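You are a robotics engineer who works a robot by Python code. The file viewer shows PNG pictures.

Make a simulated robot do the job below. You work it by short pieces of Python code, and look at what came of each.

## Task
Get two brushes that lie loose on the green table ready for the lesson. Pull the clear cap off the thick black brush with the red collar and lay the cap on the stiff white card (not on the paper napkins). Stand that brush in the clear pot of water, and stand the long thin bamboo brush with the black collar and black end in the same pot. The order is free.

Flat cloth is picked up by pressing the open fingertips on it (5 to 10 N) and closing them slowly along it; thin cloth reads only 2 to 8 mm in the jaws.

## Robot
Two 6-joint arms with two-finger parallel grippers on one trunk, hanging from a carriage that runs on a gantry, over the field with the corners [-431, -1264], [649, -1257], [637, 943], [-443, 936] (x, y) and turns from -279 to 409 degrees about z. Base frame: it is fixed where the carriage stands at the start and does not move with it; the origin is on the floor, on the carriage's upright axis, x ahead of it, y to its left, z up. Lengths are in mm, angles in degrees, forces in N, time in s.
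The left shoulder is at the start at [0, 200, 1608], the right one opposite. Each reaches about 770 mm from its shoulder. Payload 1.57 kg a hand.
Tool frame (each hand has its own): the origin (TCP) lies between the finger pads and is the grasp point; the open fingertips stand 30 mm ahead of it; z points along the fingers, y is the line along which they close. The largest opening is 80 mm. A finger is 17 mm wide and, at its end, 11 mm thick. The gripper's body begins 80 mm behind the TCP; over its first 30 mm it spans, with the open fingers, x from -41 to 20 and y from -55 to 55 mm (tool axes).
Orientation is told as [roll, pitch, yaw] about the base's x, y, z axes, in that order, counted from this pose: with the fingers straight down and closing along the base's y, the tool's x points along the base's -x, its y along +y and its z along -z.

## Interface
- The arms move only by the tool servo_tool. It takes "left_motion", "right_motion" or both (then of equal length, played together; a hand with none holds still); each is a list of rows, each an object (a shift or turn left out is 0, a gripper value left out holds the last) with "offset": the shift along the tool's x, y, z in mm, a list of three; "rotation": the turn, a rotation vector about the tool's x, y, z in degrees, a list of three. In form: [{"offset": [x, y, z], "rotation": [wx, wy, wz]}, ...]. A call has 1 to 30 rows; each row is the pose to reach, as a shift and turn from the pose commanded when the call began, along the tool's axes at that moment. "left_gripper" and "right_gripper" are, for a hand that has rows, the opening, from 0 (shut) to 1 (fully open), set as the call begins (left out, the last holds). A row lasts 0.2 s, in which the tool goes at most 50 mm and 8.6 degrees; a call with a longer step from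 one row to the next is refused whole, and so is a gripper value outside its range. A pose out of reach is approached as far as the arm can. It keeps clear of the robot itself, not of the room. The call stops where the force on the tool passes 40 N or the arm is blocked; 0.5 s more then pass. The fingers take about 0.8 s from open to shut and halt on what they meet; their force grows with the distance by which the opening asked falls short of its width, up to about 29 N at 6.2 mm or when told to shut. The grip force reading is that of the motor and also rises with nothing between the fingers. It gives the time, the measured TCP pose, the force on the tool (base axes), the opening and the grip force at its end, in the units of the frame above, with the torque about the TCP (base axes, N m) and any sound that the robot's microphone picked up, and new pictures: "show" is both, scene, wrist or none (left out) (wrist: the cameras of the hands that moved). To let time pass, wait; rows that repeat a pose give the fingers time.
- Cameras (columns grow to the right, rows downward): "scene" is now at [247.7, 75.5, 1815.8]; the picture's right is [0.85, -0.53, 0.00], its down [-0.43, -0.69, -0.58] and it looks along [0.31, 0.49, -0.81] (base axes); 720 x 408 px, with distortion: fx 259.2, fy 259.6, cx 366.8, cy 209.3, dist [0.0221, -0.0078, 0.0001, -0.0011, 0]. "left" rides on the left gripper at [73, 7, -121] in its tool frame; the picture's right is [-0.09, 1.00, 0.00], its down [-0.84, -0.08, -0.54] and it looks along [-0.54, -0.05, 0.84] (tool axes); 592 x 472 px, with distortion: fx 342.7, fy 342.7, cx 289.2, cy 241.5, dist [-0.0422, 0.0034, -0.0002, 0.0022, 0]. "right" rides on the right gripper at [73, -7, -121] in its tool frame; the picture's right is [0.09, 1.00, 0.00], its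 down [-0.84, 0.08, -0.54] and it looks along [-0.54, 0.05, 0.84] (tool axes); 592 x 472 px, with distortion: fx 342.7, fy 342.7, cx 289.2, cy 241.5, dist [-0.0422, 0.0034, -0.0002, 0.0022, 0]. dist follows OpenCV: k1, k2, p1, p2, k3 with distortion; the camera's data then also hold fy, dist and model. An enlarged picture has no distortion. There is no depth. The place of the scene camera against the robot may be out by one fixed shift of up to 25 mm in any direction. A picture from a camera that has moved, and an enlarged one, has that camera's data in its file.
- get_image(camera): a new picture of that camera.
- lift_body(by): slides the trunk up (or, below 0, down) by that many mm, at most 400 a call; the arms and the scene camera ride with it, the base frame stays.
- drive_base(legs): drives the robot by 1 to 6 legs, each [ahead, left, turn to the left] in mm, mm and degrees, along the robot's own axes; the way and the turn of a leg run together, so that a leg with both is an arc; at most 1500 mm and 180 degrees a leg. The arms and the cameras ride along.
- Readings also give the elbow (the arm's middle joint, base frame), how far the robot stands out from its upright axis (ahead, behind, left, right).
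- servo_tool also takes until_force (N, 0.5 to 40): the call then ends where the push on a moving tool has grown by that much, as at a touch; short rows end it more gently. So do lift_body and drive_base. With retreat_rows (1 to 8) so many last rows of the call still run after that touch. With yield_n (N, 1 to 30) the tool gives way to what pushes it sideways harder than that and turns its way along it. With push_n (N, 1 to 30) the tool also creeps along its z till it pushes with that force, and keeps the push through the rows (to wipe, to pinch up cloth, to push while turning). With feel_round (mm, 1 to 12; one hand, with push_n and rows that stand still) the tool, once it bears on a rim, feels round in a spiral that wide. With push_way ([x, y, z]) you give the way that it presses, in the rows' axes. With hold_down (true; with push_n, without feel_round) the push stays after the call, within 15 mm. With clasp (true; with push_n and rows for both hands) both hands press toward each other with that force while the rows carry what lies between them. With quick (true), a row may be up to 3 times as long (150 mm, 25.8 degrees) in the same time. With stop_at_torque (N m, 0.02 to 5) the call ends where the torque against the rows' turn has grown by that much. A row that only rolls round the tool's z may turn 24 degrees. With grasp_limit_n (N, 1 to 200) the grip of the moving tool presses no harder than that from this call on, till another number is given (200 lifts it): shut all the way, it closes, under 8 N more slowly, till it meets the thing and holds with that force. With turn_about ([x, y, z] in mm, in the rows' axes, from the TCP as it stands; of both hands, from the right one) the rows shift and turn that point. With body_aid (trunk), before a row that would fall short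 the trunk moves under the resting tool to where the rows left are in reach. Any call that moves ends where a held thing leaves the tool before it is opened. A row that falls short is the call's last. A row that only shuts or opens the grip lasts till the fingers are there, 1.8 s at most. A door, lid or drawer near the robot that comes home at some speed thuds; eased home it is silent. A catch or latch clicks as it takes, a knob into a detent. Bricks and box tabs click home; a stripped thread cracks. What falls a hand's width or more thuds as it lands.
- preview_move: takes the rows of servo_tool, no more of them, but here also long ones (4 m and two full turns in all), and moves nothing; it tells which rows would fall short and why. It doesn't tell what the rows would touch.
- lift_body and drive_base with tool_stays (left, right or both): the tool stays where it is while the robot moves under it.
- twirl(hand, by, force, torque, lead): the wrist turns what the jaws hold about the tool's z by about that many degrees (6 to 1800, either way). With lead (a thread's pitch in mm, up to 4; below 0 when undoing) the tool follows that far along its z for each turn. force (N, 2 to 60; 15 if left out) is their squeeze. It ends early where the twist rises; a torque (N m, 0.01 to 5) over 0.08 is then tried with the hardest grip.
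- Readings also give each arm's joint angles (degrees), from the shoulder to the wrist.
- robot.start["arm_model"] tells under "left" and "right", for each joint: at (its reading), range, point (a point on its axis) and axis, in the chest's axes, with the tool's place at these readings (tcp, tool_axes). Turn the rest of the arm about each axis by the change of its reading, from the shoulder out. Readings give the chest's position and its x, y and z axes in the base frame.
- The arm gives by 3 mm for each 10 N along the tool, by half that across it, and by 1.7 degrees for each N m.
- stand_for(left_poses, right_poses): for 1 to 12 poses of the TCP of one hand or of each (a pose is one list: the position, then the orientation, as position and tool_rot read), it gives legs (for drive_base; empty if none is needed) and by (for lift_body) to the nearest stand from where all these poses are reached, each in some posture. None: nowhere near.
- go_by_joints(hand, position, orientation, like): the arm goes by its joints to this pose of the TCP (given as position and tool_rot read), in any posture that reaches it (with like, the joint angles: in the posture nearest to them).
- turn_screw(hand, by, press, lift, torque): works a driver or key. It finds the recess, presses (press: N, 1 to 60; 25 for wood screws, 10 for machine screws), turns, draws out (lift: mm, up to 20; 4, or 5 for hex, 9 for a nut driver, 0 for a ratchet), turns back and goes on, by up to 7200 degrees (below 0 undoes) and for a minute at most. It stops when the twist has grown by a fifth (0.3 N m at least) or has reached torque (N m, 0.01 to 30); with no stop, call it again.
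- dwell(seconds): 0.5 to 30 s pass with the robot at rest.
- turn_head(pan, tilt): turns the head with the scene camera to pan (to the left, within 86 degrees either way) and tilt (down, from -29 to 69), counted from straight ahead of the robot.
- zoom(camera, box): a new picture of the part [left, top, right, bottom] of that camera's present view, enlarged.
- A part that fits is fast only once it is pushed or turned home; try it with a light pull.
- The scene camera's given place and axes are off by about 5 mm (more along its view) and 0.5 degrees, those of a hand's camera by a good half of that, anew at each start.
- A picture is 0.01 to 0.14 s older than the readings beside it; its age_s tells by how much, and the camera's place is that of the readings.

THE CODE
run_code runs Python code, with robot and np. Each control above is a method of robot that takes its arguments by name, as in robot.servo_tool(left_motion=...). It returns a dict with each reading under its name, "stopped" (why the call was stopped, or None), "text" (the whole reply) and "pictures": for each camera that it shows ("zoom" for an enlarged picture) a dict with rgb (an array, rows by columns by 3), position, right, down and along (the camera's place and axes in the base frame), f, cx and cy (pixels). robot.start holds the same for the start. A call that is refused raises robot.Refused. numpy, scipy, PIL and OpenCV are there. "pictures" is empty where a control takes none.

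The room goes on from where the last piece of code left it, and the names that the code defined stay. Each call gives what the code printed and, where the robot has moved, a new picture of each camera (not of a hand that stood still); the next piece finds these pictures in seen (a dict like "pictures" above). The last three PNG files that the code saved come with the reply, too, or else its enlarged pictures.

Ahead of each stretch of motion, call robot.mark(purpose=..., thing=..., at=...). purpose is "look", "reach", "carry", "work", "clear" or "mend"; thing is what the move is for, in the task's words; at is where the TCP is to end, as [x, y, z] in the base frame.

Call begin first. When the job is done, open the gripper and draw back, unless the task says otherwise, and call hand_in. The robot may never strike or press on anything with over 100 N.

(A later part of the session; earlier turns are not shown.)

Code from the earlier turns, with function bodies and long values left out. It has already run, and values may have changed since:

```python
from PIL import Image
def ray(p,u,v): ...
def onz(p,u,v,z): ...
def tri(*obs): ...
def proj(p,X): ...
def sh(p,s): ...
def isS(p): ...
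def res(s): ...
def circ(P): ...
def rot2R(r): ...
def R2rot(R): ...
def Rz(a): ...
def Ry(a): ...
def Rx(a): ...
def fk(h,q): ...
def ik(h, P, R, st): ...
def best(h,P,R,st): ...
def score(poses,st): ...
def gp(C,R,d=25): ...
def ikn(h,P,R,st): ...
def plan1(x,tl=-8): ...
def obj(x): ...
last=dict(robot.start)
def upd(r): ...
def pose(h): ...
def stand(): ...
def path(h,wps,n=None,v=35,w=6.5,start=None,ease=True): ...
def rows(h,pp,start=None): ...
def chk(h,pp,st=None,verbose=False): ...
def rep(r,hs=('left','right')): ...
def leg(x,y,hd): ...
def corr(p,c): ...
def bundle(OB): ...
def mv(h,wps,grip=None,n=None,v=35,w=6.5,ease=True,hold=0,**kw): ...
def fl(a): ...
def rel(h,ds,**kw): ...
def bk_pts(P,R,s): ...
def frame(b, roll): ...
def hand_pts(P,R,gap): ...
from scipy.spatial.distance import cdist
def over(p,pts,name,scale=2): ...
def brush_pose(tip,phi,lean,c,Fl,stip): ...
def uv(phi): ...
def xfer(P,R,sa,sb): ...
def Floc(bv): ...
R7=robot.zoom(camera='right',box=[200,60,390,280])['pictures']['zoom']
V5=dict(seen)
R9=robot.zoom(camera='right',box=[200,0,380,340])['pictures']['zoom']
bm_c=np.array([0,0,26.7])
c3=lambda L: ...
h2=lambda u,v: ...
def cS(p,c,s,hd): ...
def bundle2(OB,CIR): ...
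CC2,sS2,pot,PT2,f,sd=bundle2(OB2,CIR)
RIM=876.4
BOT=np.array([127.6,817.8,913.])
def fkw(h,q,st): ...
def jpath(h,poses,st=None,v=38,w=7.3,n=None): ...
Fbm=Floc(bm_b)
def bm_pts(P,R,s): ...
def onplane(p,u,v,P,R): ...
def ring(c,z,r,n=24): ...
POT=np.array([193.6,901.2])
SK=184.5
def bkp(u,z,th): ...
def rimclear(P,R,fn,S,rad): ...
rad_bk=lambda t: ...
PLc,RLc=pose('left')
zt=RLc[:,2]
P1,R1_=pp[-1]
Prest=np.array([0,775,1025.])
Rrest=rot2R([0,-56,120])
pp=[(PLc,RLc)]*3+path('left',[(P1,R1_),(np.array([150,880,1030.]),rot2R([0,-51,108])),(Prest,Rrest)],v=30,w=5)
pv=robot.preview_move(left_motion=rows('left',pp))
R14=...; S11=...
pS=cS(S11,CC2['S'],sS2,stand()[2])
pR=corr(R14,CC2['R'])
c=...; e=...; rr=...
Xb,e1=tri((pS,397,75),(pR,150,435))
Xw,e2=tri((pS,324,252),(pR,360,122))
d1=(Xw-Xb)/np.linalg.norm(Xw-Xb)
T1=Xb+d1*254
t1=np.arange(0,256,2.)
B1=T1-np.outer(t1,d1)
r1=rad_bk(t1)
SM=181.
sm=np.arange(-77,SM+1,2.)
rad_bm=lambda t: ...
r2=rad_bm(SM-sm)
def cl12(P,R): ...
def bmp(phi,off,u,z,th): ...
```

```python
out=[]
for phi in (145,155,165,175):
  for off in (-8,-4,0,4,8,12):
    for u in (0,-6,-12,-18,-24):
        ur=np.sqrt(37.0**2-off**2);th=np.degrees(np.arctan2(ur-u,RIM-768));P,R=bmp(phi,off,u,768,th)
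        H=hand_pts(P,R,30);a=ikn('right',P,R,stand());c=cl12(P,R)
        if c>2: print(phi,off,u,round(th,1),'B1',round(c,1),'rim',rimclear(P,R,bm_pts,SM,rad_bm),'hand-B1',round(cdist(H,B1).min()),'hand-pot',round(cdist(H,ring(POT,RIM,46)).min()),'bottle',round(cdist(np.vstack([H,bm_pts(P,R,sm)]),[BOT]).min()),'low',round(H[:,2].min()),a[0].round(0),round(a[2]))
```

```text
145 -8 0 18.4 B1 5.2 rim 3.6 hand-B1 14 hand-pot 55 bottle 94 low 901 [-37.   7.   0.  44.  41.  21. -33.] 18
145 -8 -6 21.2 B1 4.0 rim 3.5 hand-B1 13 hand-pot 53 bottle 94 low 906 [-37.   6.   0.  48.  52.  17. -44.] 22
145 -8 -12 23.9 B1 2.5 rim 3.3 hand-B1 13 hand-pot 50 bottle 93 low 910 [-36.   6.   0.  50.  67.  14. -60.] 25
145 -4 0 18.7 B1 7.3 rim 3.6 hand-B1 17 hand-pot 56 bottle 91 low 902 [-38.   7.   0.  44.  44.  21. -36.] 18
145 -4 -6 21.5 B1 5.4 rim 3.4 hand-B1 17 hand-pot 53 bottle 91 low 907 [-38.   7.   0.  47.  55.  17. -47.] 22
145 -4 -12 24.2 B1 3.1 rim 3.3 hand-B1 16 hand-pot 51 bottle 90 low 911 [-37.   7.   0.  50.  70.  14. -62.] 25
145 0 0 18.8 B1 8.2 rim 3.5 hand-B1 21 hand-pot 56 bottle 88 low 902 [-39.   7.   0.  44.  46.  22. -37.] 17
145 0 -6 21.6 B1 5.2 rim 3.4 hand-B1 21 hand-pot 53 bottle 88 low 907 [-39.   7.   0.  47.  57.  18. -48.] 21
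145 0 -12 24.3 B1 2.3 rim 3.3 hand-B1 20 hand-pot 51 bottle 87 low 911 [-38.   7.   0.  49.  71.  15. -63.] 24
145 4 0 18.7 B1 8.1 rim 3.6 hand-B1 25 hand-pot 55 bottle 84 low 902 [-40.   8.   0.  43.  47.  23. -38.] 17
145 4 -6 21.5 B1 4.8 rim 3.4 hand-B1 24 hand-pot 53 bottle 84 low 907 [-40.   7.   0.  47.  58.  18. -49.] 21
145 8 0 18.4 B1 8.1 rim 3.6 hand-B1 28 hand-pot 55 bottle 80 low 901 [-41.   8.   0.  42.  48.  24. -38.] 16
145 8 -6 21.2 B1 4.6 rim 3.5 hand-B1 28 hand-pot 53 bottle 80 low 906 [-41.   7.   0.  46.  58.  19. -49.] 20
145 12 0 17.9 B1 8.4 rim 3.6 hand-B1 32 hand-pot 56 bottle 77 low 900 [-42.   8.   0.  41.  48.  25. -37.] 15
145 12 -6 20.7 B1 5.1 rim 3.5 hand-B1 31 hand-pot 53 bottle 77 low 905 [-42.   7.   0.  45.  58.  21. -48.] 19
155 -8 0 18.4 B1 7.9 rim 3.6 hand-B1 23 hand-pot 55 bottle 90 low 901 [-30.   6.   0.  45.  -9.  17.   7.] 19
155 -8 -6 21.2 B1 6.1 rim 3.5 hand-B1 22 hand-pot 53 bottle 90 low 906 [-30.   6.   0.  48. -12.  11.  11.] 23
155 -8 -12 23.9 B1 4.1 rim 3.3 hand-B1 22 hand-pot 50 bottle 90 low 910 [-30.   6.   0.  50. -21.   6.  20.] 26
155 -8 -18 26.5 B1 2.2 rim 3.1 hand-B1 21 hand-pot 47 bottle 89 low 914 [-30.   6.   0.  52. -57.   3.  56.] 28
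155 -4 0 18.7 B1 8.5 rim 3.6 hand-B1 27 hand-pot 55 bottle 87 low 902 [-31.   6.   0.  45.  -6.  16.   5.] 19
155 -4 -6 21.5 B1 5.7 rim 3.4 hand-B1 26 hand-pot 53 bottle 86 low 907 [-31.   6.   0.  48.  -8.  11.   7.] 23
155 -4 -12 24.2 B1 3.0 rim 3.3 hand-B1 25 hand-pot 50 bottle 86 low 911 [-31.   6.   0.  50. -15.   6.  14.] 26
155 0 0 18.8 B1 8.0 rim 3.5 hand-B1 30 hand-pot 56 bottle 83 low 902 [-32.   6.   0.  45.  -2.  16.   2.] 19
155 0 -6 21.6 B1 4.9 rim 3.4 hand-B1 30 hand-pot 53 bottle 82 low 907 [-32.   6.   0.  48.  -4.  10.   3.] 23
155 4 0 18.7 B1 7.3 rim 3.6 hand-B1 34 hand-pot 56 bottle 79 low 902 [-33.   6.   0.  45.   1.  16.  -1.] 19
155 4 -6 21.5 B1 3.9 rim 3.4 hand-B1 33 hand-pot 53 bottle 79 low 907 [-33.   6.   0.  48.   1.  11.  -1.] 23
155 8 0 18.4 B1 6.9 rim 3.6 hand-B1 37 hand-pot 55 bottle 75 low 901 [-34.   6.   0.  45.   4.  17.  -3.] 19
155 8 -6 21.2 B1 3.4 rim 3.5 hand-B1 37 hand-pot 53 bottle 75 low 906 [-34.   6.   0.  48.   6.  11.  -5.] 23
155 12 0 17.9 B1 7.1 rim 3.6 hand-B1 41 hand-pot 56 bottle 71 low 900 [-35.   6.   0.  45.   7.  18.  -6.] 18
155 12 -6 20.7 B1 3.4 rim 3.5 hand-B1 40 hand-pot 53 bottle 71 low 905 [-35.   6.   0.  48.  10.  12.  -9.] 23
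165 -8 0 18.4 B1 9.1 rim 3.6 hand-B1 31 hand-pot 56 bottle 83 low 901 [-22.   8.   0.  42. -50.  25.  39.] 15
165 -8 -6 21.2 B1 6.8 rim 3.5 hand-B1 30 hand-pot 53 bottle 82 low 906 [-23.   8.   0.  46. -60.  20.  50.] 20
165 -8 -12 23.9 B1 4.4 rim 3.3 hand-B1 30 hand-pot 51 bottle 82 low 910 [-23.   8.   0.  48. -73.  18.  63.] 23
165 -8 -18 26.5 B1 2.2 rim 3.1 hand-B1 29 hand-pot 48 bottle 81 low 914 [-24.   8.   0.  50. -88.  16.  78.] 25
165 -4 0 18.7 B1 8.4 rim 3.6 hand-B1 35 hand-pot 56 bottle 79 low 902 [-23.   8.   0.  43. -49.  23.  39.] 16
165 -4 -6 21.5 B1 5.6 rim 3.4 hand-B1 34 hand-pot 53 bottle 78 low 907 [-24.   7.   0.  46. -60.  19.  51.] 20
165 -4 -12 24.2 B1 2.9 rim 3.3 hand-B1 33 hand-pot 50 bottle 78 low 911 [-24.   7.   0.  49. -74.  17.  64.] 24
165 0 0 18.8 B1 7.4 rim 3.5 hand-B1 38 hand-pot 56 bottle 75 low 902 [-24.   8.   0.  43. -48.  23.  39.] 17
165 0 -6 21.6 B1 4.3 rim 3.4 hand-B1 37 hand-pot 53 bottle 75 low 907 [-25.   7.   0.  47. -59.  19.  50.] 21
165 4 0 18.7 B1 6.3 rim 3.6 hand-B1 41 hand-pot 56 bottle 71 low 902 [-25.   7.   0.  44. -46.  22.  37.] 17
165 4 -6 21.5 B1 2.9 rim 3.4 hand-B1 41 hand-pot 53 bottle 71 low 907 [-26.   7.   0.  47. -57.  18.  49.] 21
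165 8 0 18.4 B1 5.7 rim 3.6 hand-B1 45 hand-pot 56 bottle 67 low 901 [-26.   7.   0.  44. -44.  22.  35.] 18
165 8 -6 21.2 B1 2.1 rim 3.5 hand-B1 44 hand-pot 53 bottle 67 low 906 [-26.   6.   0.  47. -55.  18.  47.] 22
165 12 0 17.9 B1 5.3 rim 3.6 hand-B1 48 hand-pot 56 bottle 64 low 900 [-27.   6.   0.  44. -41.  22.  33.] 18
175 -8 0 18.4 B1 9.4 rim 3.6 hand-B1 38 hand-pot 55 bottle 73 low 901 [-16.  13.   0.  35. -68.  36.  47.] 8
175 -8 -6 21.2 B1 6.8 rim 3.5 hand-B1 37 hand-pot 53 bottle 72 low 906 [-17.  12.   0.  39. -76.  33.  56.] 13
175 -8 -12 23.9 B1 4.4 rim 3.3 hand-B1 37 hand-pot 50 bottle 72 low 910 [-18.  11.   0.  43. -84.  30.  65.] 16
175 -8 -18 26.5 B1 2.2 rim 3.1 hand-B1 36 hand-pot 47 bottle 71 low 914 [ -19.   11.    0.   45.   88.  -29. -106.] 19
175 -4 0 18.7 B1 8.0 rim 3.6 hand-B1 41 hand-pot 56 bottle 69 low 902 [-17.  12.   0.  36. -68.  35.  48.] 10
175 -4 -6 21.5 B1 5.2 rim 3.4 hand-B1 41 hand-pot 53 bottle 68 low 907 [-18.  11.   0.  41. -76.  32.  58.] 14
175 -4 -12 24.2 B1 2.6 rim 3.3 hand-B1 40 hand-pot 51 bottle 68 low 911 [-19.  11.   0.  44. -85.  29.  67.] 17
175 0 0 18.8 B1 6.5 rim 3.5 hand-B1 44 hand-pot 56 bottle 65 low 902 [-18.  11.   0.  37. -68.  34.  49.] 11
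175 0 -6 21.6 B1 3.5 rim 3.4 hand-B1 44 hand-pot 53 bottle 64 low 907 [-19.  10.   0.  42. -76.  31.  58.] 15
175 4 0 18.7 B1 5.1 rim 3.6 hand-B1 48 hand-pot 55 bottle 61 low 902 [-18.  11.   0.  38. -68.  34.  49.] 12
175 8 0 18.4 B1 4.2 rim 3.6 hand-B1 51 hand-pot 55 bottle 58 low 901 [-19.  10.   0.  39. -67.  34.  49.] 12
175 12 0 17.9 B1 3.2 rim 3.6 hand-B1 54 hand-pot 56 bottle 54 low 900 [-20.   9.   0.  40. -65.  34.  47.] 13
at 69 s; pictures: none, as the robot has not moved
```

```python
phi2=165;off=-2
Pr,Rr=pose('right');print(bm_pts(Pr,Rr,np.array([SM])))
W=[bmp(phi2,off,-90,912,24),bmp(phi2,off,8,908,16),bmp(phi2,off,27,872,12)]
W2=[bmp(phi2,off,26,835,10),bmp(phi2,off,18,800,12.5),bmp(phi2,off,8,782,16.5)]
Pf2,Rf2=bmp(phi2,off,-2,767,19.6)
ppA=path('right',W,v=30,w=5);ppB=path('right',W2,start=ppA[-1],v=14,w=3);ppC=path('right',[(Pf2,Rf2)],start=ppB[-1],n=6,ease=False)
PLr,RLr=pose('left');HL=hand_pts(PLr,RLr,34)
for nm,q in(('A',ppA),('B',ppB),('C',ppC)):
  for P,R in q:
    a=ikn('right',P,R,stand());H=hand_pts(P,R,6)
    print(nm,bm_pts(P,R,np.array([SM]))[0].round(0),'B1',round(cl12(P,R),1),'rim',rimclear(P,R,bm_pts,SM,rad_bm),'H-B1',round(cdist(H,B1).min()),'H-pot',round(cdist(H,ring(POT,RIM,46)).min()),'L',round(cdist(np.vstack([H,bm_pts(P,R,sm)]),HL).min()),a[0].round(0),round(a[1]),round(a[2]))
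print(robot.preview_move(right_motion=rows('right',ppA+ppB))['text'] if len(ppA+ppB)<=30 else len(ppA+ppB))
```

```text
[[427.74 941.87 847.86]]
A [418. 929. 857.] B1 145.8 rim 146.4 H-B1 154 H-pot 155 L 313 [ 12. -18.   0. 106.  40. -52. -56.] 3 160
A [406. 916. 869.] B1 146.6 rim 138.1 H-B1 153 H-pot 156 L 298 [  9. -21.   0. 110.  40. -52. -54.] 3 173
A [390. 903. 880.] B1 148.8 rim 128.4 H-B1 154 H-pot 160 L 277 [  4. -22.   0. 113.  39. -51. -51.] 4 185
A [372. 892. 892.] B1 150.7 rim 118.0 H-B1 153 H-pot 167 L 253 [ -0. -23.   0. 116.  38. -50. -48.] 5 194
A [351. 884. 901.] B1 150.1 rim 105.1 H-B1 152 H-pot 175 L 230 [ -6. -23.   0. 117.  37. -48. -45.] 7 199
A [327. 880. 908.] B1 141.0 rim 89.5 H-B1 150 H-pot 183 L 210 [-10. -22.   0. 117.  36. -46. -43.] 9 199
A [301. 879. 912.] B1 124.0 rim 71.0 H-B1 145 H-pot 190 L 192 [-14. -20.   0. 115.  35. -44. -41.] 11 193
A [273. 881. 912.] B1 101.8 rim 49.5 H-B1 139 H-pot 194 L 175 [-18. -17.   0. 112.  36. -40. -41.] 15 181
A [237. 890. 910.] B1 72.5 rim 33.2 H-B1 130 H-pot 195 L 161 [-21. -13.   0. 106.  36. -35. -41.] 20 162
A [204. 900. 909.] B1 47.8 rim 47.0 H-B1 126 H-pot 179 L 155 [-23.  -9.   0. 101.  39. -30. -42.] 25 143
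A [185. 906. 908.] B1 38.1 rim 46.4 H-B1 127 H-pot 169 L 153 [-23.  -7.   0.  97.  43. -26. -47.] 29 131
A [175. 908. 892.] B1 28.4 rim 28.4 H-B1 116 H-pot 148 L 155 [-24.  -6.   0.  90.  57. -22. -61.] 33 112
A [168. 910. 872.] B1 21.5 rim 13.3 H-B1 103 H-pot 125 L 150 [-23.  -5.   0.  82.  78. -19. -83.] 36 90
B [169. 910. 865.] B1 18.9 rim 11.4 H-B1 98 H-pot 118 L 151 [-23.  -4.   0.  79.  87. -18. -92.] 37 83
B [169. 910. 855.] B1 16.7 rim 9.9 H-B1 93 H-pot 109 L 151 [-23.  -4.   0.  76. -82.  19.  77.] 62 75
B [169. 910. 844.] B1 15.4 rim 8.0 H-B1 87 H-pot 99 L 150 [-23.  -3.   0.  71. -70.  20.  64.] 63 64
B [169. 910. 832.] B1 15.0 rim 5.8 H-B1 81 H-pot 89 L 150 [-23.  -2.   0.  66. -61.  22.  54.] 64 53
B [170. 910. 820.] B1 15.3 rim 4.4 H-B1 75 H-pot 79 L 151 [-23.   0.   0.  61. -54.  24.  47.] 59 43
B [173. 909. 808.] B1 14.2 rim 5.2 H-B1 68 H-pot 73 L 152 [-23.   2.   0.  56. -51.  25.  43.] 54 35
B [178. 907. 798.] B1 11.9 rim 5.9 H-B1 63 H-pot 69 L 153 [-23.   3.   0.  53. -50.  25.  42.] 51 30
B [183. 906. 789.] B1 9.9 rim 5.6 H-B1 58 H-pot 67 L 154 [-23.   4.   0.  51. -51.  24.  42.] 49 27
B [186. 905. 782.] B1 9.3 rim 4.6 H-B1 54 H-pot 64 L 152 [-24.   5.   0.  49. -51.  23.  42.] 47 24
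C [188. 905. 779.] B1 8.8 rim 4.5 H-B1 53 H-pot 64 L 152 [-24.   6.   0.  48. -51.  23.  42.] 46 23
C [190. 904. 777.] B1 8.4 rim 4.4 H-B1 52 H-pot 64 L 151 [-24.   6.   0.  47. -51.  23.  42.] 45 22
C [191. 904. 774.] B1 8.0 rim 4.3 H-B1 50 H-pot 62 L 151 [-24.   6.   0.  46. -51.  22.  42.] 44 20
C [193. 903. 772.] B1 7.7 rim 4.1 H-B1 49 H-pot 59 L 151 [-24.   7.   0.  45. -51.  22.  42.] 43 19
C [194. 903. 769.] B1 7.4 rim 3.8 H-B1 47 H-pot 56 L 150 [-24.   7.   0.  44. -51.  22.  41.] 42 18
C [196. 903. 767.] B1 7.1 rim 3.5 H-B1 46 H-pot 53 L 150 [-24.   8.   0.  43. -51.  22.  41.] 41 17
every row is in reach
at 69 s; pictures: scene
```

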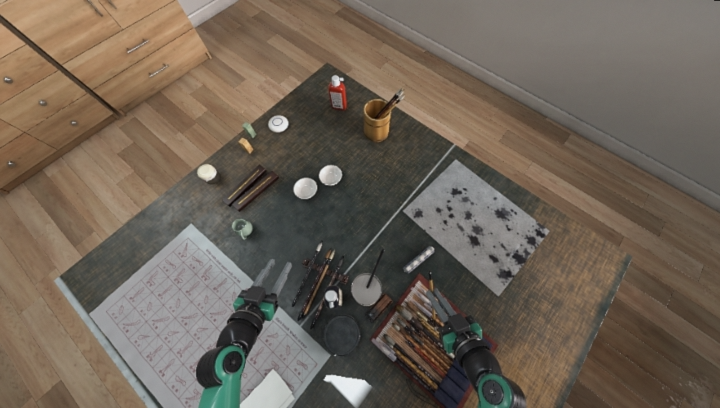

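```python
W=[bmp(phi2,off,-90,912,24),bmp(phi2,off,6,908,16),bmp(phi2,off,22,884,12.5)]
ppA=path('right',W,v=30,w=5);chk('right',ppA)
robot.mark(purpose='carry',thing='long thin bamboo brush',at=fl(Pf2))
r=upd(robot.servo_tool(right_motion=rows('right',ppA)));rep(r,('right',))
Pr,Rr=pose('right');print(bm_pts(Pr,Rr,np.array([SM])))
S12=robot.zoom(camera='scene',box=[310,240,420,325])['pictures']['zoom']
pS=cS(S12,CC2['S'],sS2,stand()[2]);pS['position']=pS['position']+np.r_[POT-c,0]
over(pS,ring(POT,RIM,45.7)+list(bm_pts(Pr,Rr,np.array([SM,148,115,0,-77]))),'a.png')
```

```text
right rows 12 min joint margin 2.9 min reach margin 102.9 end q [-23.  -6.   0.  87.  67. -20. -72.]
t 71.7 stopped None stand (389.2, 620.8, 122.6, 1506.2)
right [159.5, 913.0, 1068.1] [-0.6, -74.0, 165.5] F [0.7, 0.7, -0.2] gap 5.9 29.0 q [-23.6, -6.2, 0.0, 86.9, 67.8, -19.4, -72.1]
[[172.   910.18 883.88]]
at 72 s; pictures: scene, right, a.png
```

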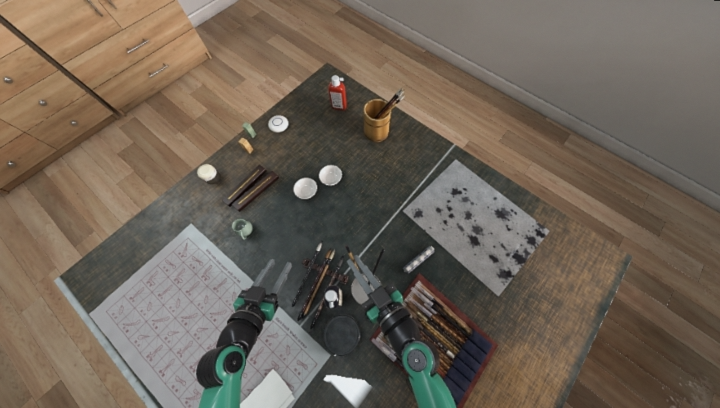

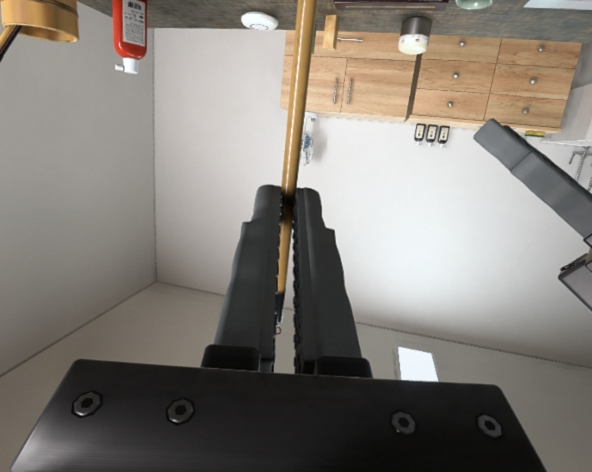

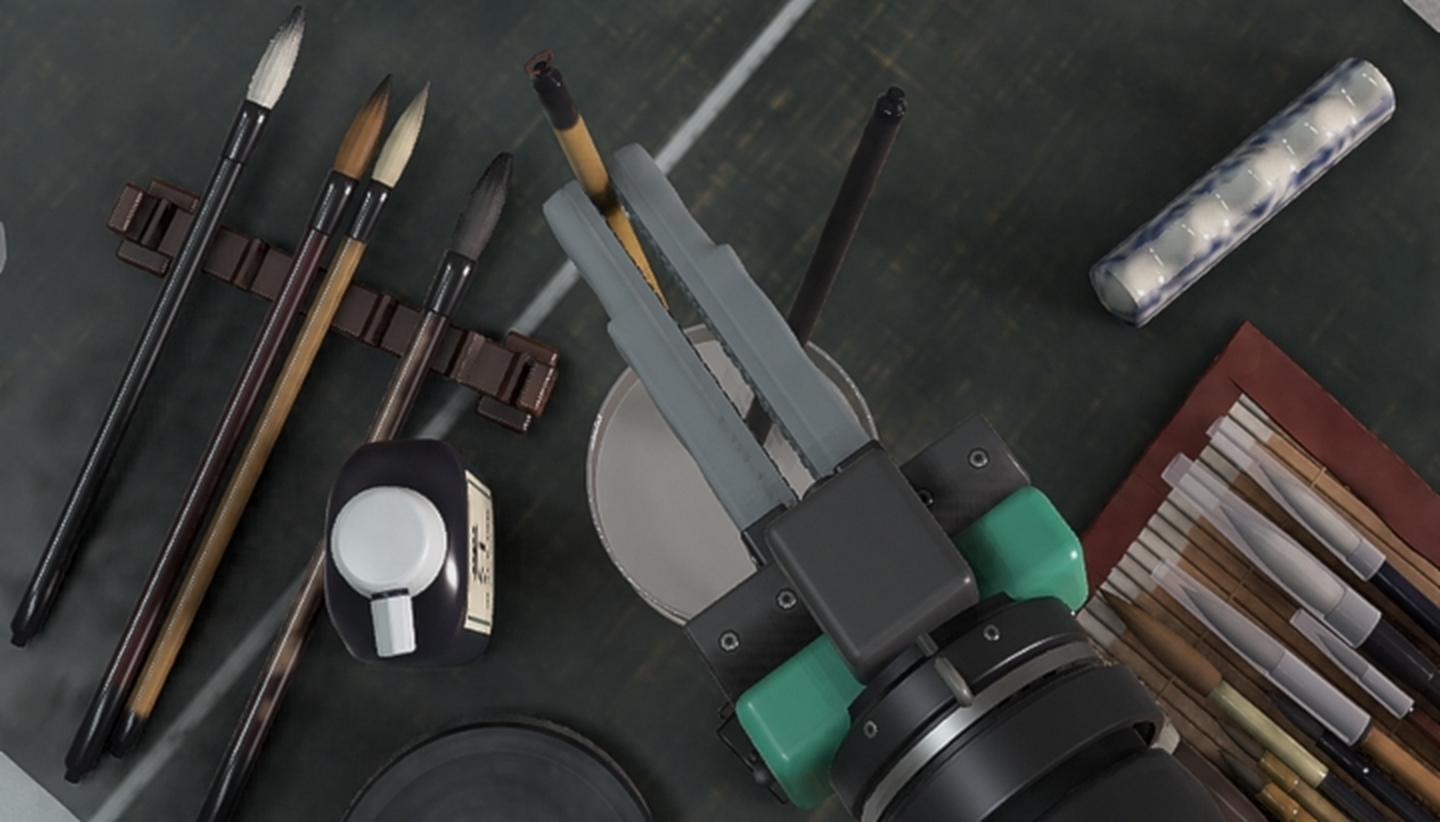

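```python
dS=np.r_[POT-np.array([189.88,891.36]),0]
def scn(p):
    q=cS(p,CC2['S'],sS2,stand()[2]);q['position']=q['position']+dS;return q
over(scn(S12),ring(POT,RIM,45.7)+list(bm_pts(Pr,Rr,np.array([SM,148,115,60,0,-77]))),'a.png')
R15=robot.zoom(camera='right',box=[200,0,380,340])['pictures']['zoom']
Image.fromarray(np.hstack([R9['rgb'][:,200:400],R15['rgb'][:,200:400]])).resize((800,952),Image.LANCZOS).save('b.png')
```

```text
at 72 s; pictures: a.png, b.png
```

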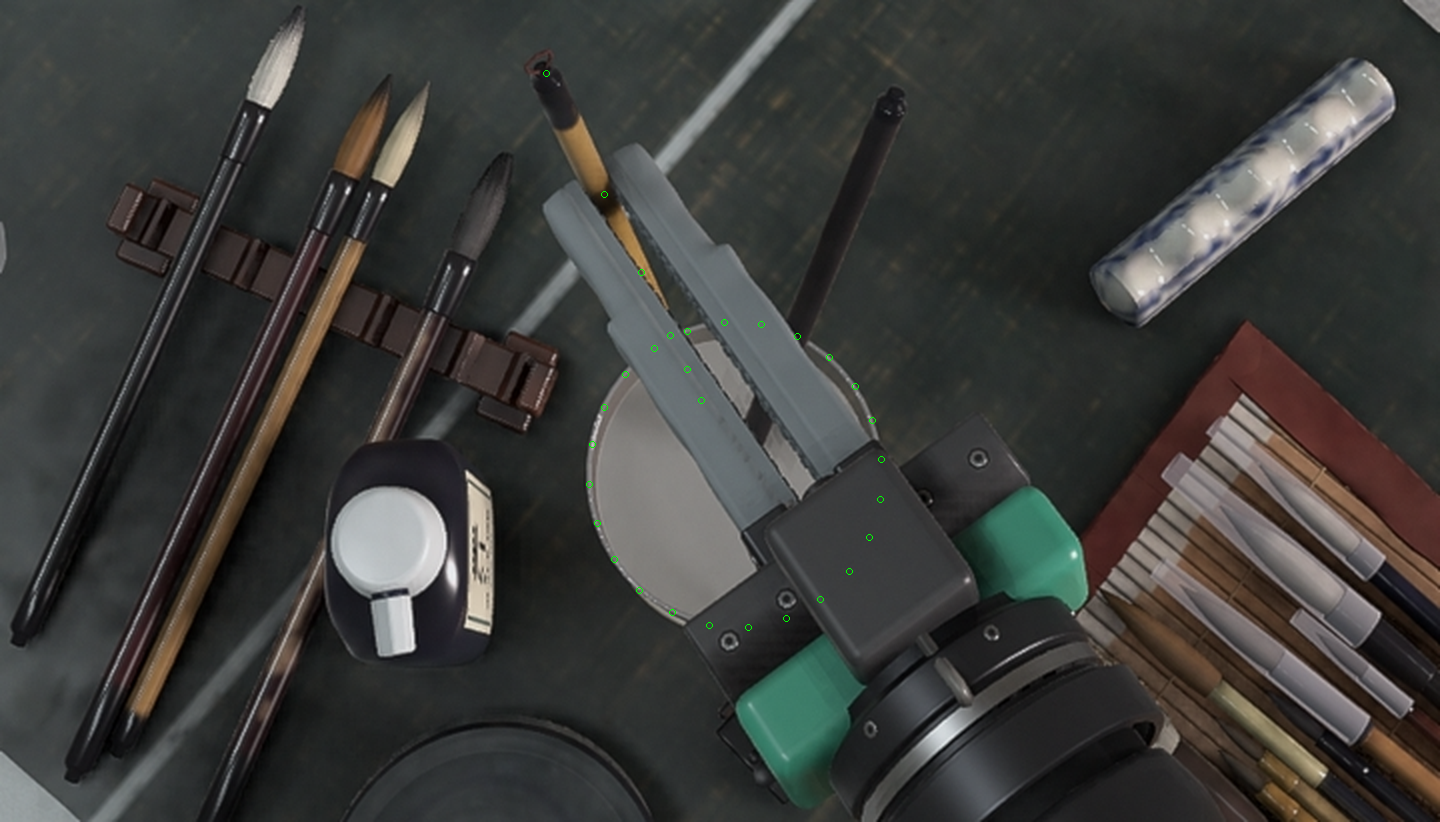

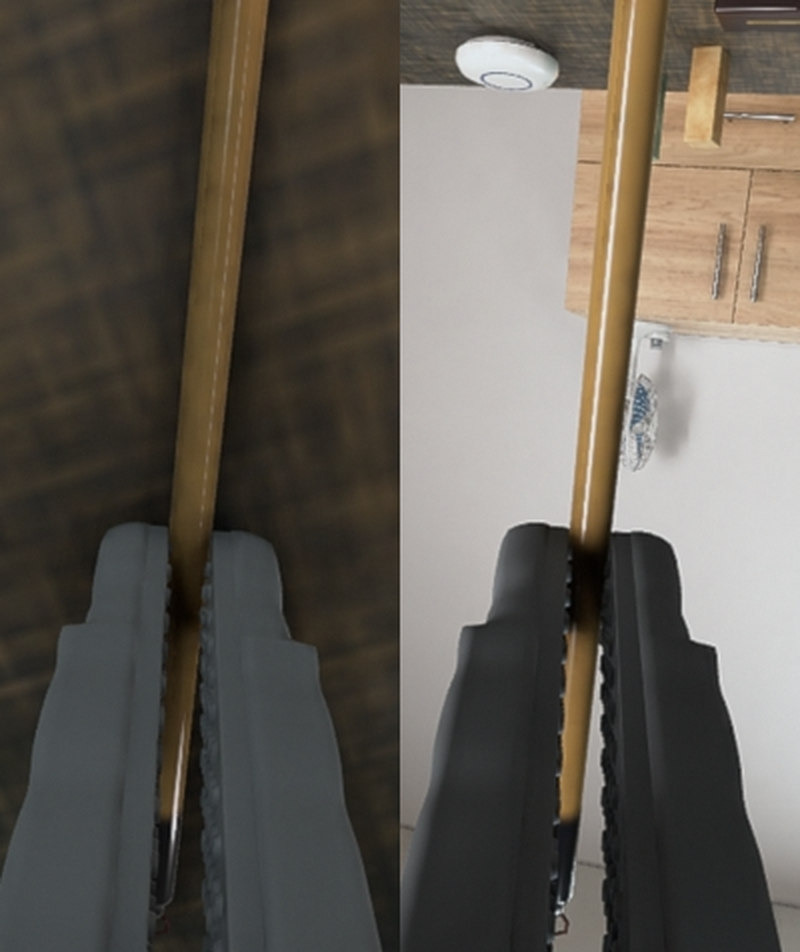

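```python
W2=[bmp(phi2,off,23,835,10),bmp(phi2,off,15,800,12.5),bmp(phi2,off,6,780,16.2)]
ppB=path('right',W2,v=13,w=3);chk('right',ppB)
print([(round(cl12(P,R),1),rimclear(P,R,bm_pts,SM,rad_bm)) for P,R in ppB])
pv=robot.preview_move(right_motion=rows('right',ppB));print(pv['text'])
if 'short' not in pv['text']:
    r=upd(robot.servo_tool(right_motion=rows('right',ppB)));rep(r,('right',))
    Pr,Rr=pose('right');print(bm_pts(Pr,Rr,np.array([SM])),cl12(Pr,Rr),rimclear(Pr,Rr,bm_pts,SM,rad_bm))
    if r['stopped'] is None and np.linalg.norm(np.array(last['right_contact_force']))<2:
        Pf2,Rf2=bmp(phi2,off,-2,766,18.9);ppC=path('right',[(Pf2,Rf2)],n=7,ease=False)
        r=upd(robot.servo_tool(right_motion=rows('right',ppC),until_force=2));rep(r,('right',))
        Pr,Rr=pose('right');print(bm_pts(Pr,Rr,np.array([SM])),cl12(Pr,Rr),rimclear(Pr,Rr,bm_pts,SM,rad_bm))
    S12=robot.zoom(camera='scene',box=[310,240,420,325])['pictures']['zoom']
    over(scn(S12),ring(POT,RIM,45.7)+list(bm_pts(Pr,Rr,np.array([SM,148,115,60,0,-77]))),'a.png')
```

```text
right rows 11 min joint margin 35.9 min reach margin 22.4 end q [-23.   5.   0.  48. -50.  24.  40.]
[(np.float64(20.9), np.float64(19.3)), (np.float64(17.7), np.float64(16.1)), (np.float64(14.9), np.float64(13.8)), (np.float64(13.5), np.float64(11.5)), (np.float64(12.5), np.float64(9.6)), (np.float64(12.2), np.float64(8.1)), (np.float64(11.7), np.float64(7.6)), (np.float64(10.4), np.float64(8.5)), (np.float64(8.4), np.float64(8.7)), (np.float64(7.8), np.float64(7.8)), (np.float64(7.8), np.float64(6.5))]
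every row is in reach
t 74.5 stopped None stand (389.2, 620.8, 122.6, 1506.2)
right [163.2, 909.8, 964.8] [0.2, -69.8, 164.8] F [0.6, -0.1, 0.4] gap 5.9 28.9 q [-23.9, 4.5, 0.0, 49.4, 129.6, -22.7, -138.4]
[[188.51 902.78 782.01]] 6.426268679186063 7.3
t 76.5 stopped stopped in row 7 (right hand): the force on the tool changed by as much as was asked; the commanded pose now lies on the row's line, as far along as the tool got stand (389.2, 620.8, 122.6, 1506.1)
right [163.1, 911.3, 949.6] [-0.4, -68.2, 165.3] F [-0.6, 0.9, 0.4] gap 5.9 29.2 q [-23.7, 7.4, 0.0, 42.7, 133.3, -24.0, -143.1]
[[193.5  903.6  767.61]] 8.110757870433446 4.3
at 76 s; pictures: scene, right, a.png
```

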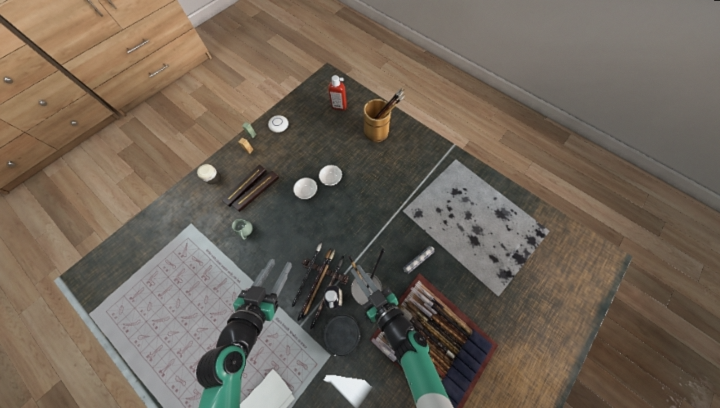

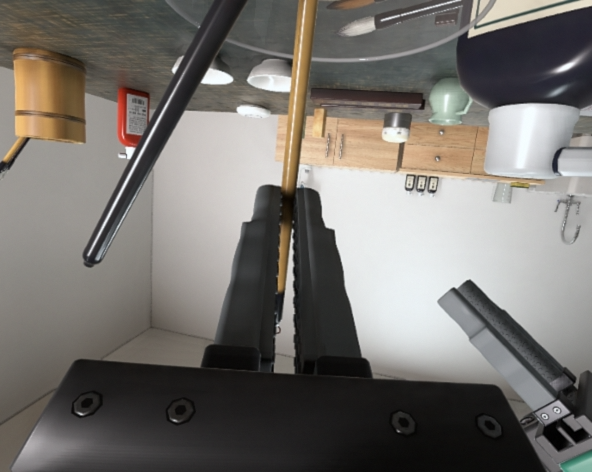

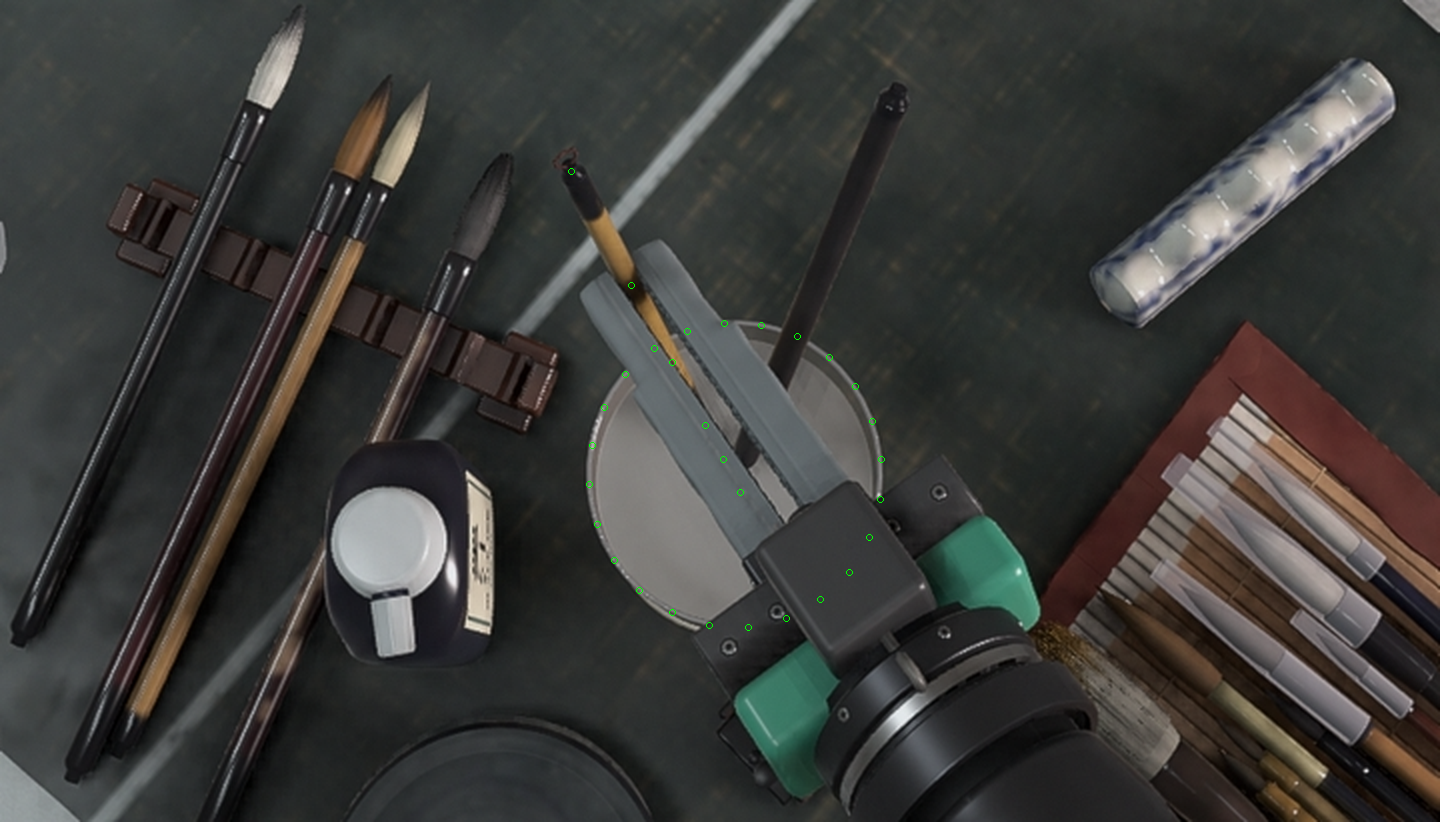

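```python
Pr,Rr=pose('right');zt=Rr[:,2]
Pend=np.array([290,905,1030.]);Rend=rot2R([0,-58,160])
pp=[(Pr,Rr)]*3+path('right',[(Pr-35*zt+[0,0,6],Rr),(Pend,Rend)],v=24,w=5);chk('right',pp,verbose=True)
print([(round(cdist(hand_pts(P,R,34),B1).min()),round(cdist(hand_pts(P,R,34),ring(POT,RIM,46)).min())) for P,R in pp])
pv=robot.preview_move(right_motion=rows('right',pp));print(pv['text'])
if 'short' not in pv['text']:
    robot.mark(purpose='clear',thing='long thin bamboo brush',at=fl(Pend))
    r=upd(robot.servo_tool(right_motion=rows('right',pp),right_gripper=0.42));rep(r)
    S13=robot.zoom(camera='scene',box=[310,240,420,325])['pictures']['zoom']
```

```text
[163. 911. 950.] [-24.   8.   0.  42. -46.  24.  36.] 40.1 15.4
   [163. 911. 950.] [-24.   8.   0.  42. -46.  24.  36.] 40.1 15.4
   [163. 911. 950.] [-24.   8.   0.  42. -46.  24.  36.] 40.1 15.4
   [173. 908. 956.] [-23.   4.   0.  50. -54.  22.  44.] 47.9 25.2
   [186. 904. 964.] [-22.  -1.   0.  58. -63.  21.  53.] 55.8 37.7
   [201. 903. 973.] [-20.  -5.   0.  66. -76.  21.  66.] 61.0 52.5
   [218. 903. 983.] [ -17.   -9.    0.   74.   90.  -22. -100.] 32.8 70.6
   [235. 903. 994.] [-15. -13.   0.  82.  75. -24. -85.] 30.9 90.8
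   [ 251.  903. 1004.] [-13. -16.   0.  90.  62. -27. -73.] 27.8 111.2
   [ 267.  904. 1014.] [-10. -19.   0.  96.  54. -31. -64.] 23.9 130.2
   [ 280.  904. 1023.] [ -8. -21.   0. 101.  49. -35. -60.] 20.1 146.1
   [ 290.  905. 1030.] [ -6. -23.   0. 105.  46. -38. -57.] 16.8 157.9
right rows 12 min joint margin 16.8 min reach margin 15.4 end q [ -6. -23.   0. 105.  46. -38. -57.]
[(35, 56), (35, 56), (35, 56), (36, 60), (39, 68), (46, 78), (58, 88), (73, 97), (90, 107), (106, 116), (120, 125), (131, 133)]
every row is in reach
t 79.7 stopped None stand (389.2, 620.8, 122.6, 1506.2)
left [0.6, 775.9, 1026.1] [0.6, -56.1, 119.7] F [-0.4, 0.1, -0.4] gap 34.0 0.1 q [18.8, -19.3, 0.0, 103.5, 32.0, -34.2, -39.9]
right [290.8, 905.9, 1030.3] [0.1, -57.7, 160.0] F [0.4, 0.6, 0.2] gap 33.7 0.0 q [-5.4, -22.7, 0.0, 105.4, 45.7, -38.8, -57.0]
at 80 s; pictures: scene, right, 130_zoom.png
```

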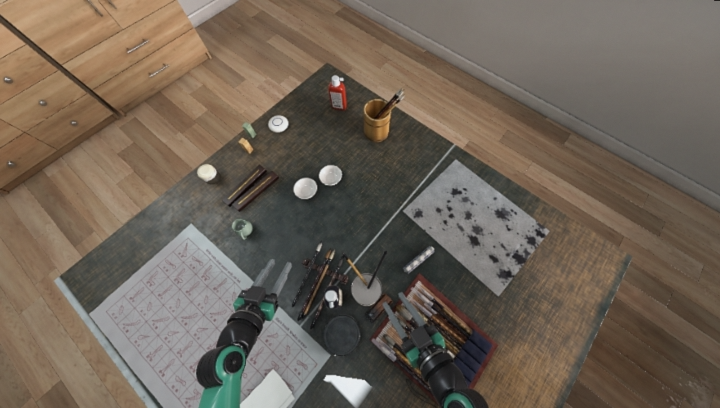

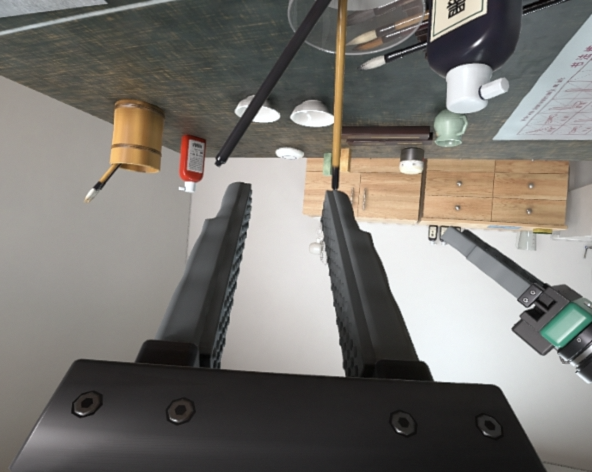

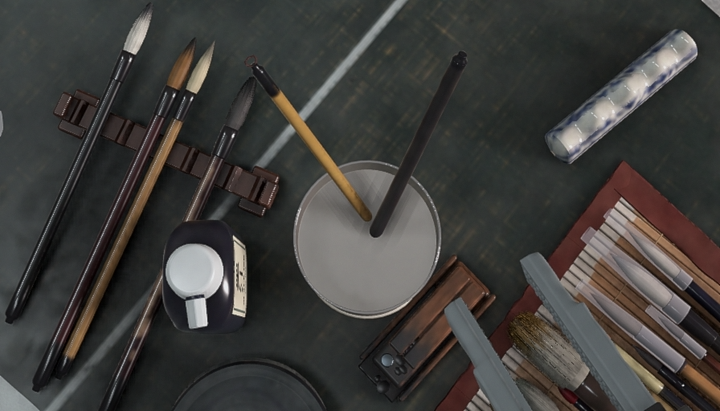

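```python
r=upd(robot.dwell(seconds=2));rep(r)
S14=robot.zoom(camera='scene',box=[310,240,420,325])['pictures']['zoom']
p=scn(S14);pr=corr(seen['right'],CC2['R'])
print('black butt',tri((p,461,58),(pr,219,162)),'bamboo butt',tri((p,255,66),(pr,335,190)))
print('pot rim',circ([onz(p,u,v,RIM) for u,v in [(293,238),(314,184),(366,161),(418,182),(441,235),(420,290),(367,314),(315,292)]]))
# cap: at release, and 12 s later from the bamboo grasp
pc=corr(R7,CC2['R']);print('cap at release: mouth',onz(pc,267,408,771),'tip',onz(pc,311,66,769))
pc=corr(R9,CC2['R']);q=dict(V5['right']);
Pg=np.array([730.6,503.7,791.0]);Rg=rot2R([0.2,3.9,-22.4])
q.update(position=R9['position'],right=R9['right'],down=R9['down'],along=R9['along']);print('cap mouth 12 s later',onz(corr(q,CC2['R']),69,273,771))
Image.fromarray(np.hstack([S13['rgb'][:,200:520],S14['rgb'][:,200:520]])).resize((1280,822),Image.LANCZOS).save('a.png')
```

```text
t 81.7 stopped None stand (389.2, 620.8, 122.6, 1506.2)
left [0.7, 775.8, 1026.1] [0.6, -56.1, 119.7] F [-0.7, 0.0, 0.0] gap 34.0 0.1 q [18.8, -19.4, 0.0, 103.5, 32.0, -34.1, -39.8]
right [290.7, 905.6, 1030.2] [0.0, -57.8, 160.1] F [-0.4, 0.2, 0.2] gap 33.7 0.0 q [-5.5, -22.8, 0.0, 105.4, 45.8, -38.7, -57.1]
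black butt (array([ 176.31, 1005.7 ,  973.36]), [0.2, 0.2]) bamboo butt (array([ 89.69, 924.22, 979.87]), [0.1, 0.1])
pot rim (array([193.37, 900.86]), np.float64(45.947406354439345), np.float64(0.3054188119608625))
cap at release: mouth [730.62 389.54 771.  ] tip [746.51 296.63 769.  ]
cap mouth 12 s later [729.52 386.58 771.  ]
at 82 s; pictures: scene, a.png
```

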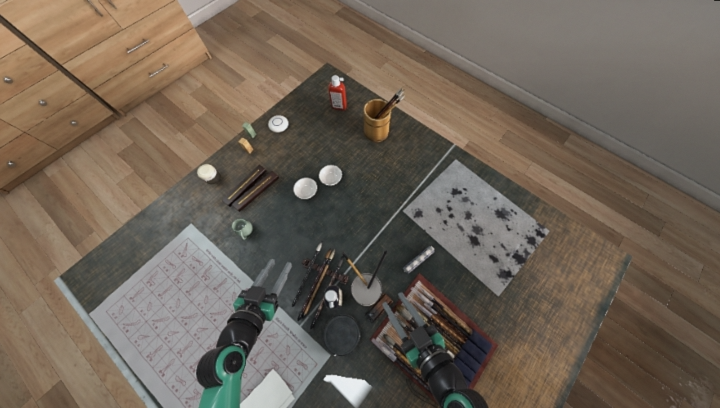

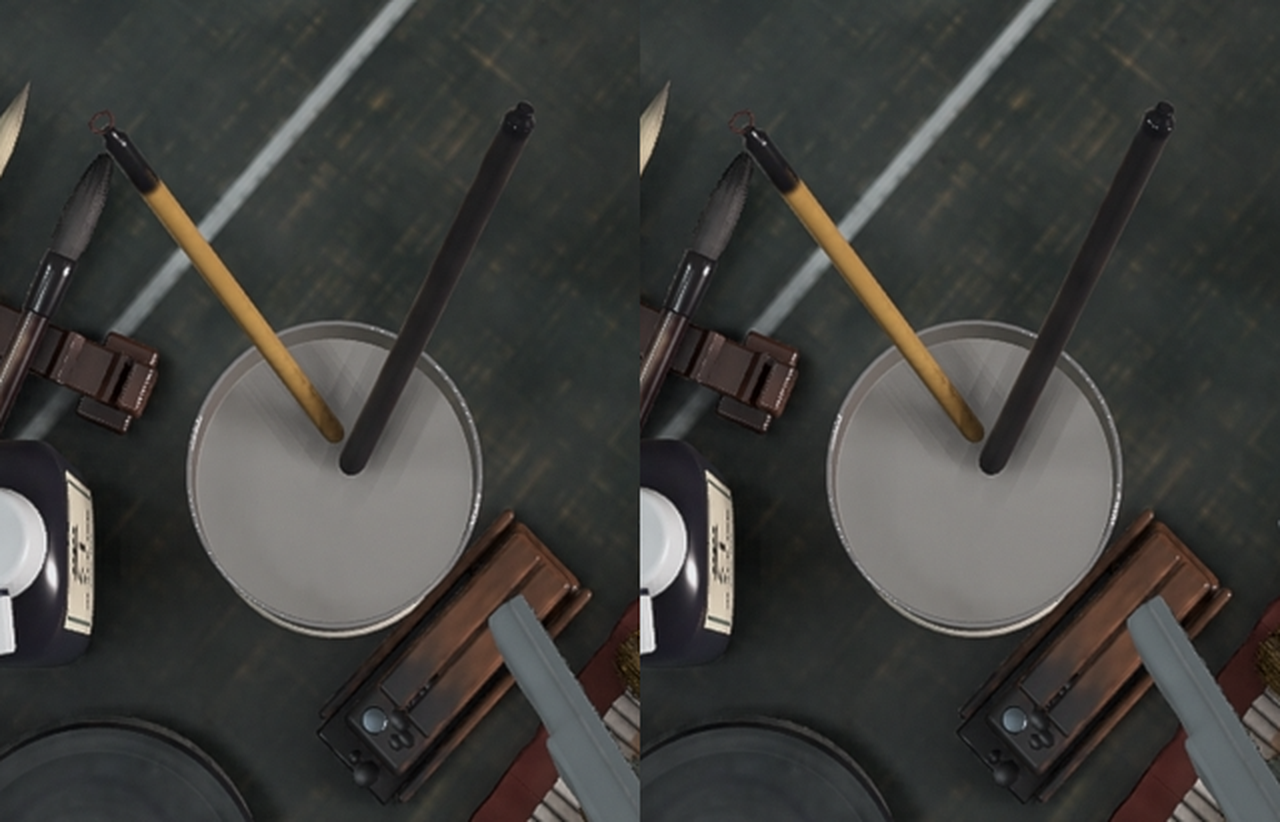

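Request:
hand_in()

```text
Handed in.
```

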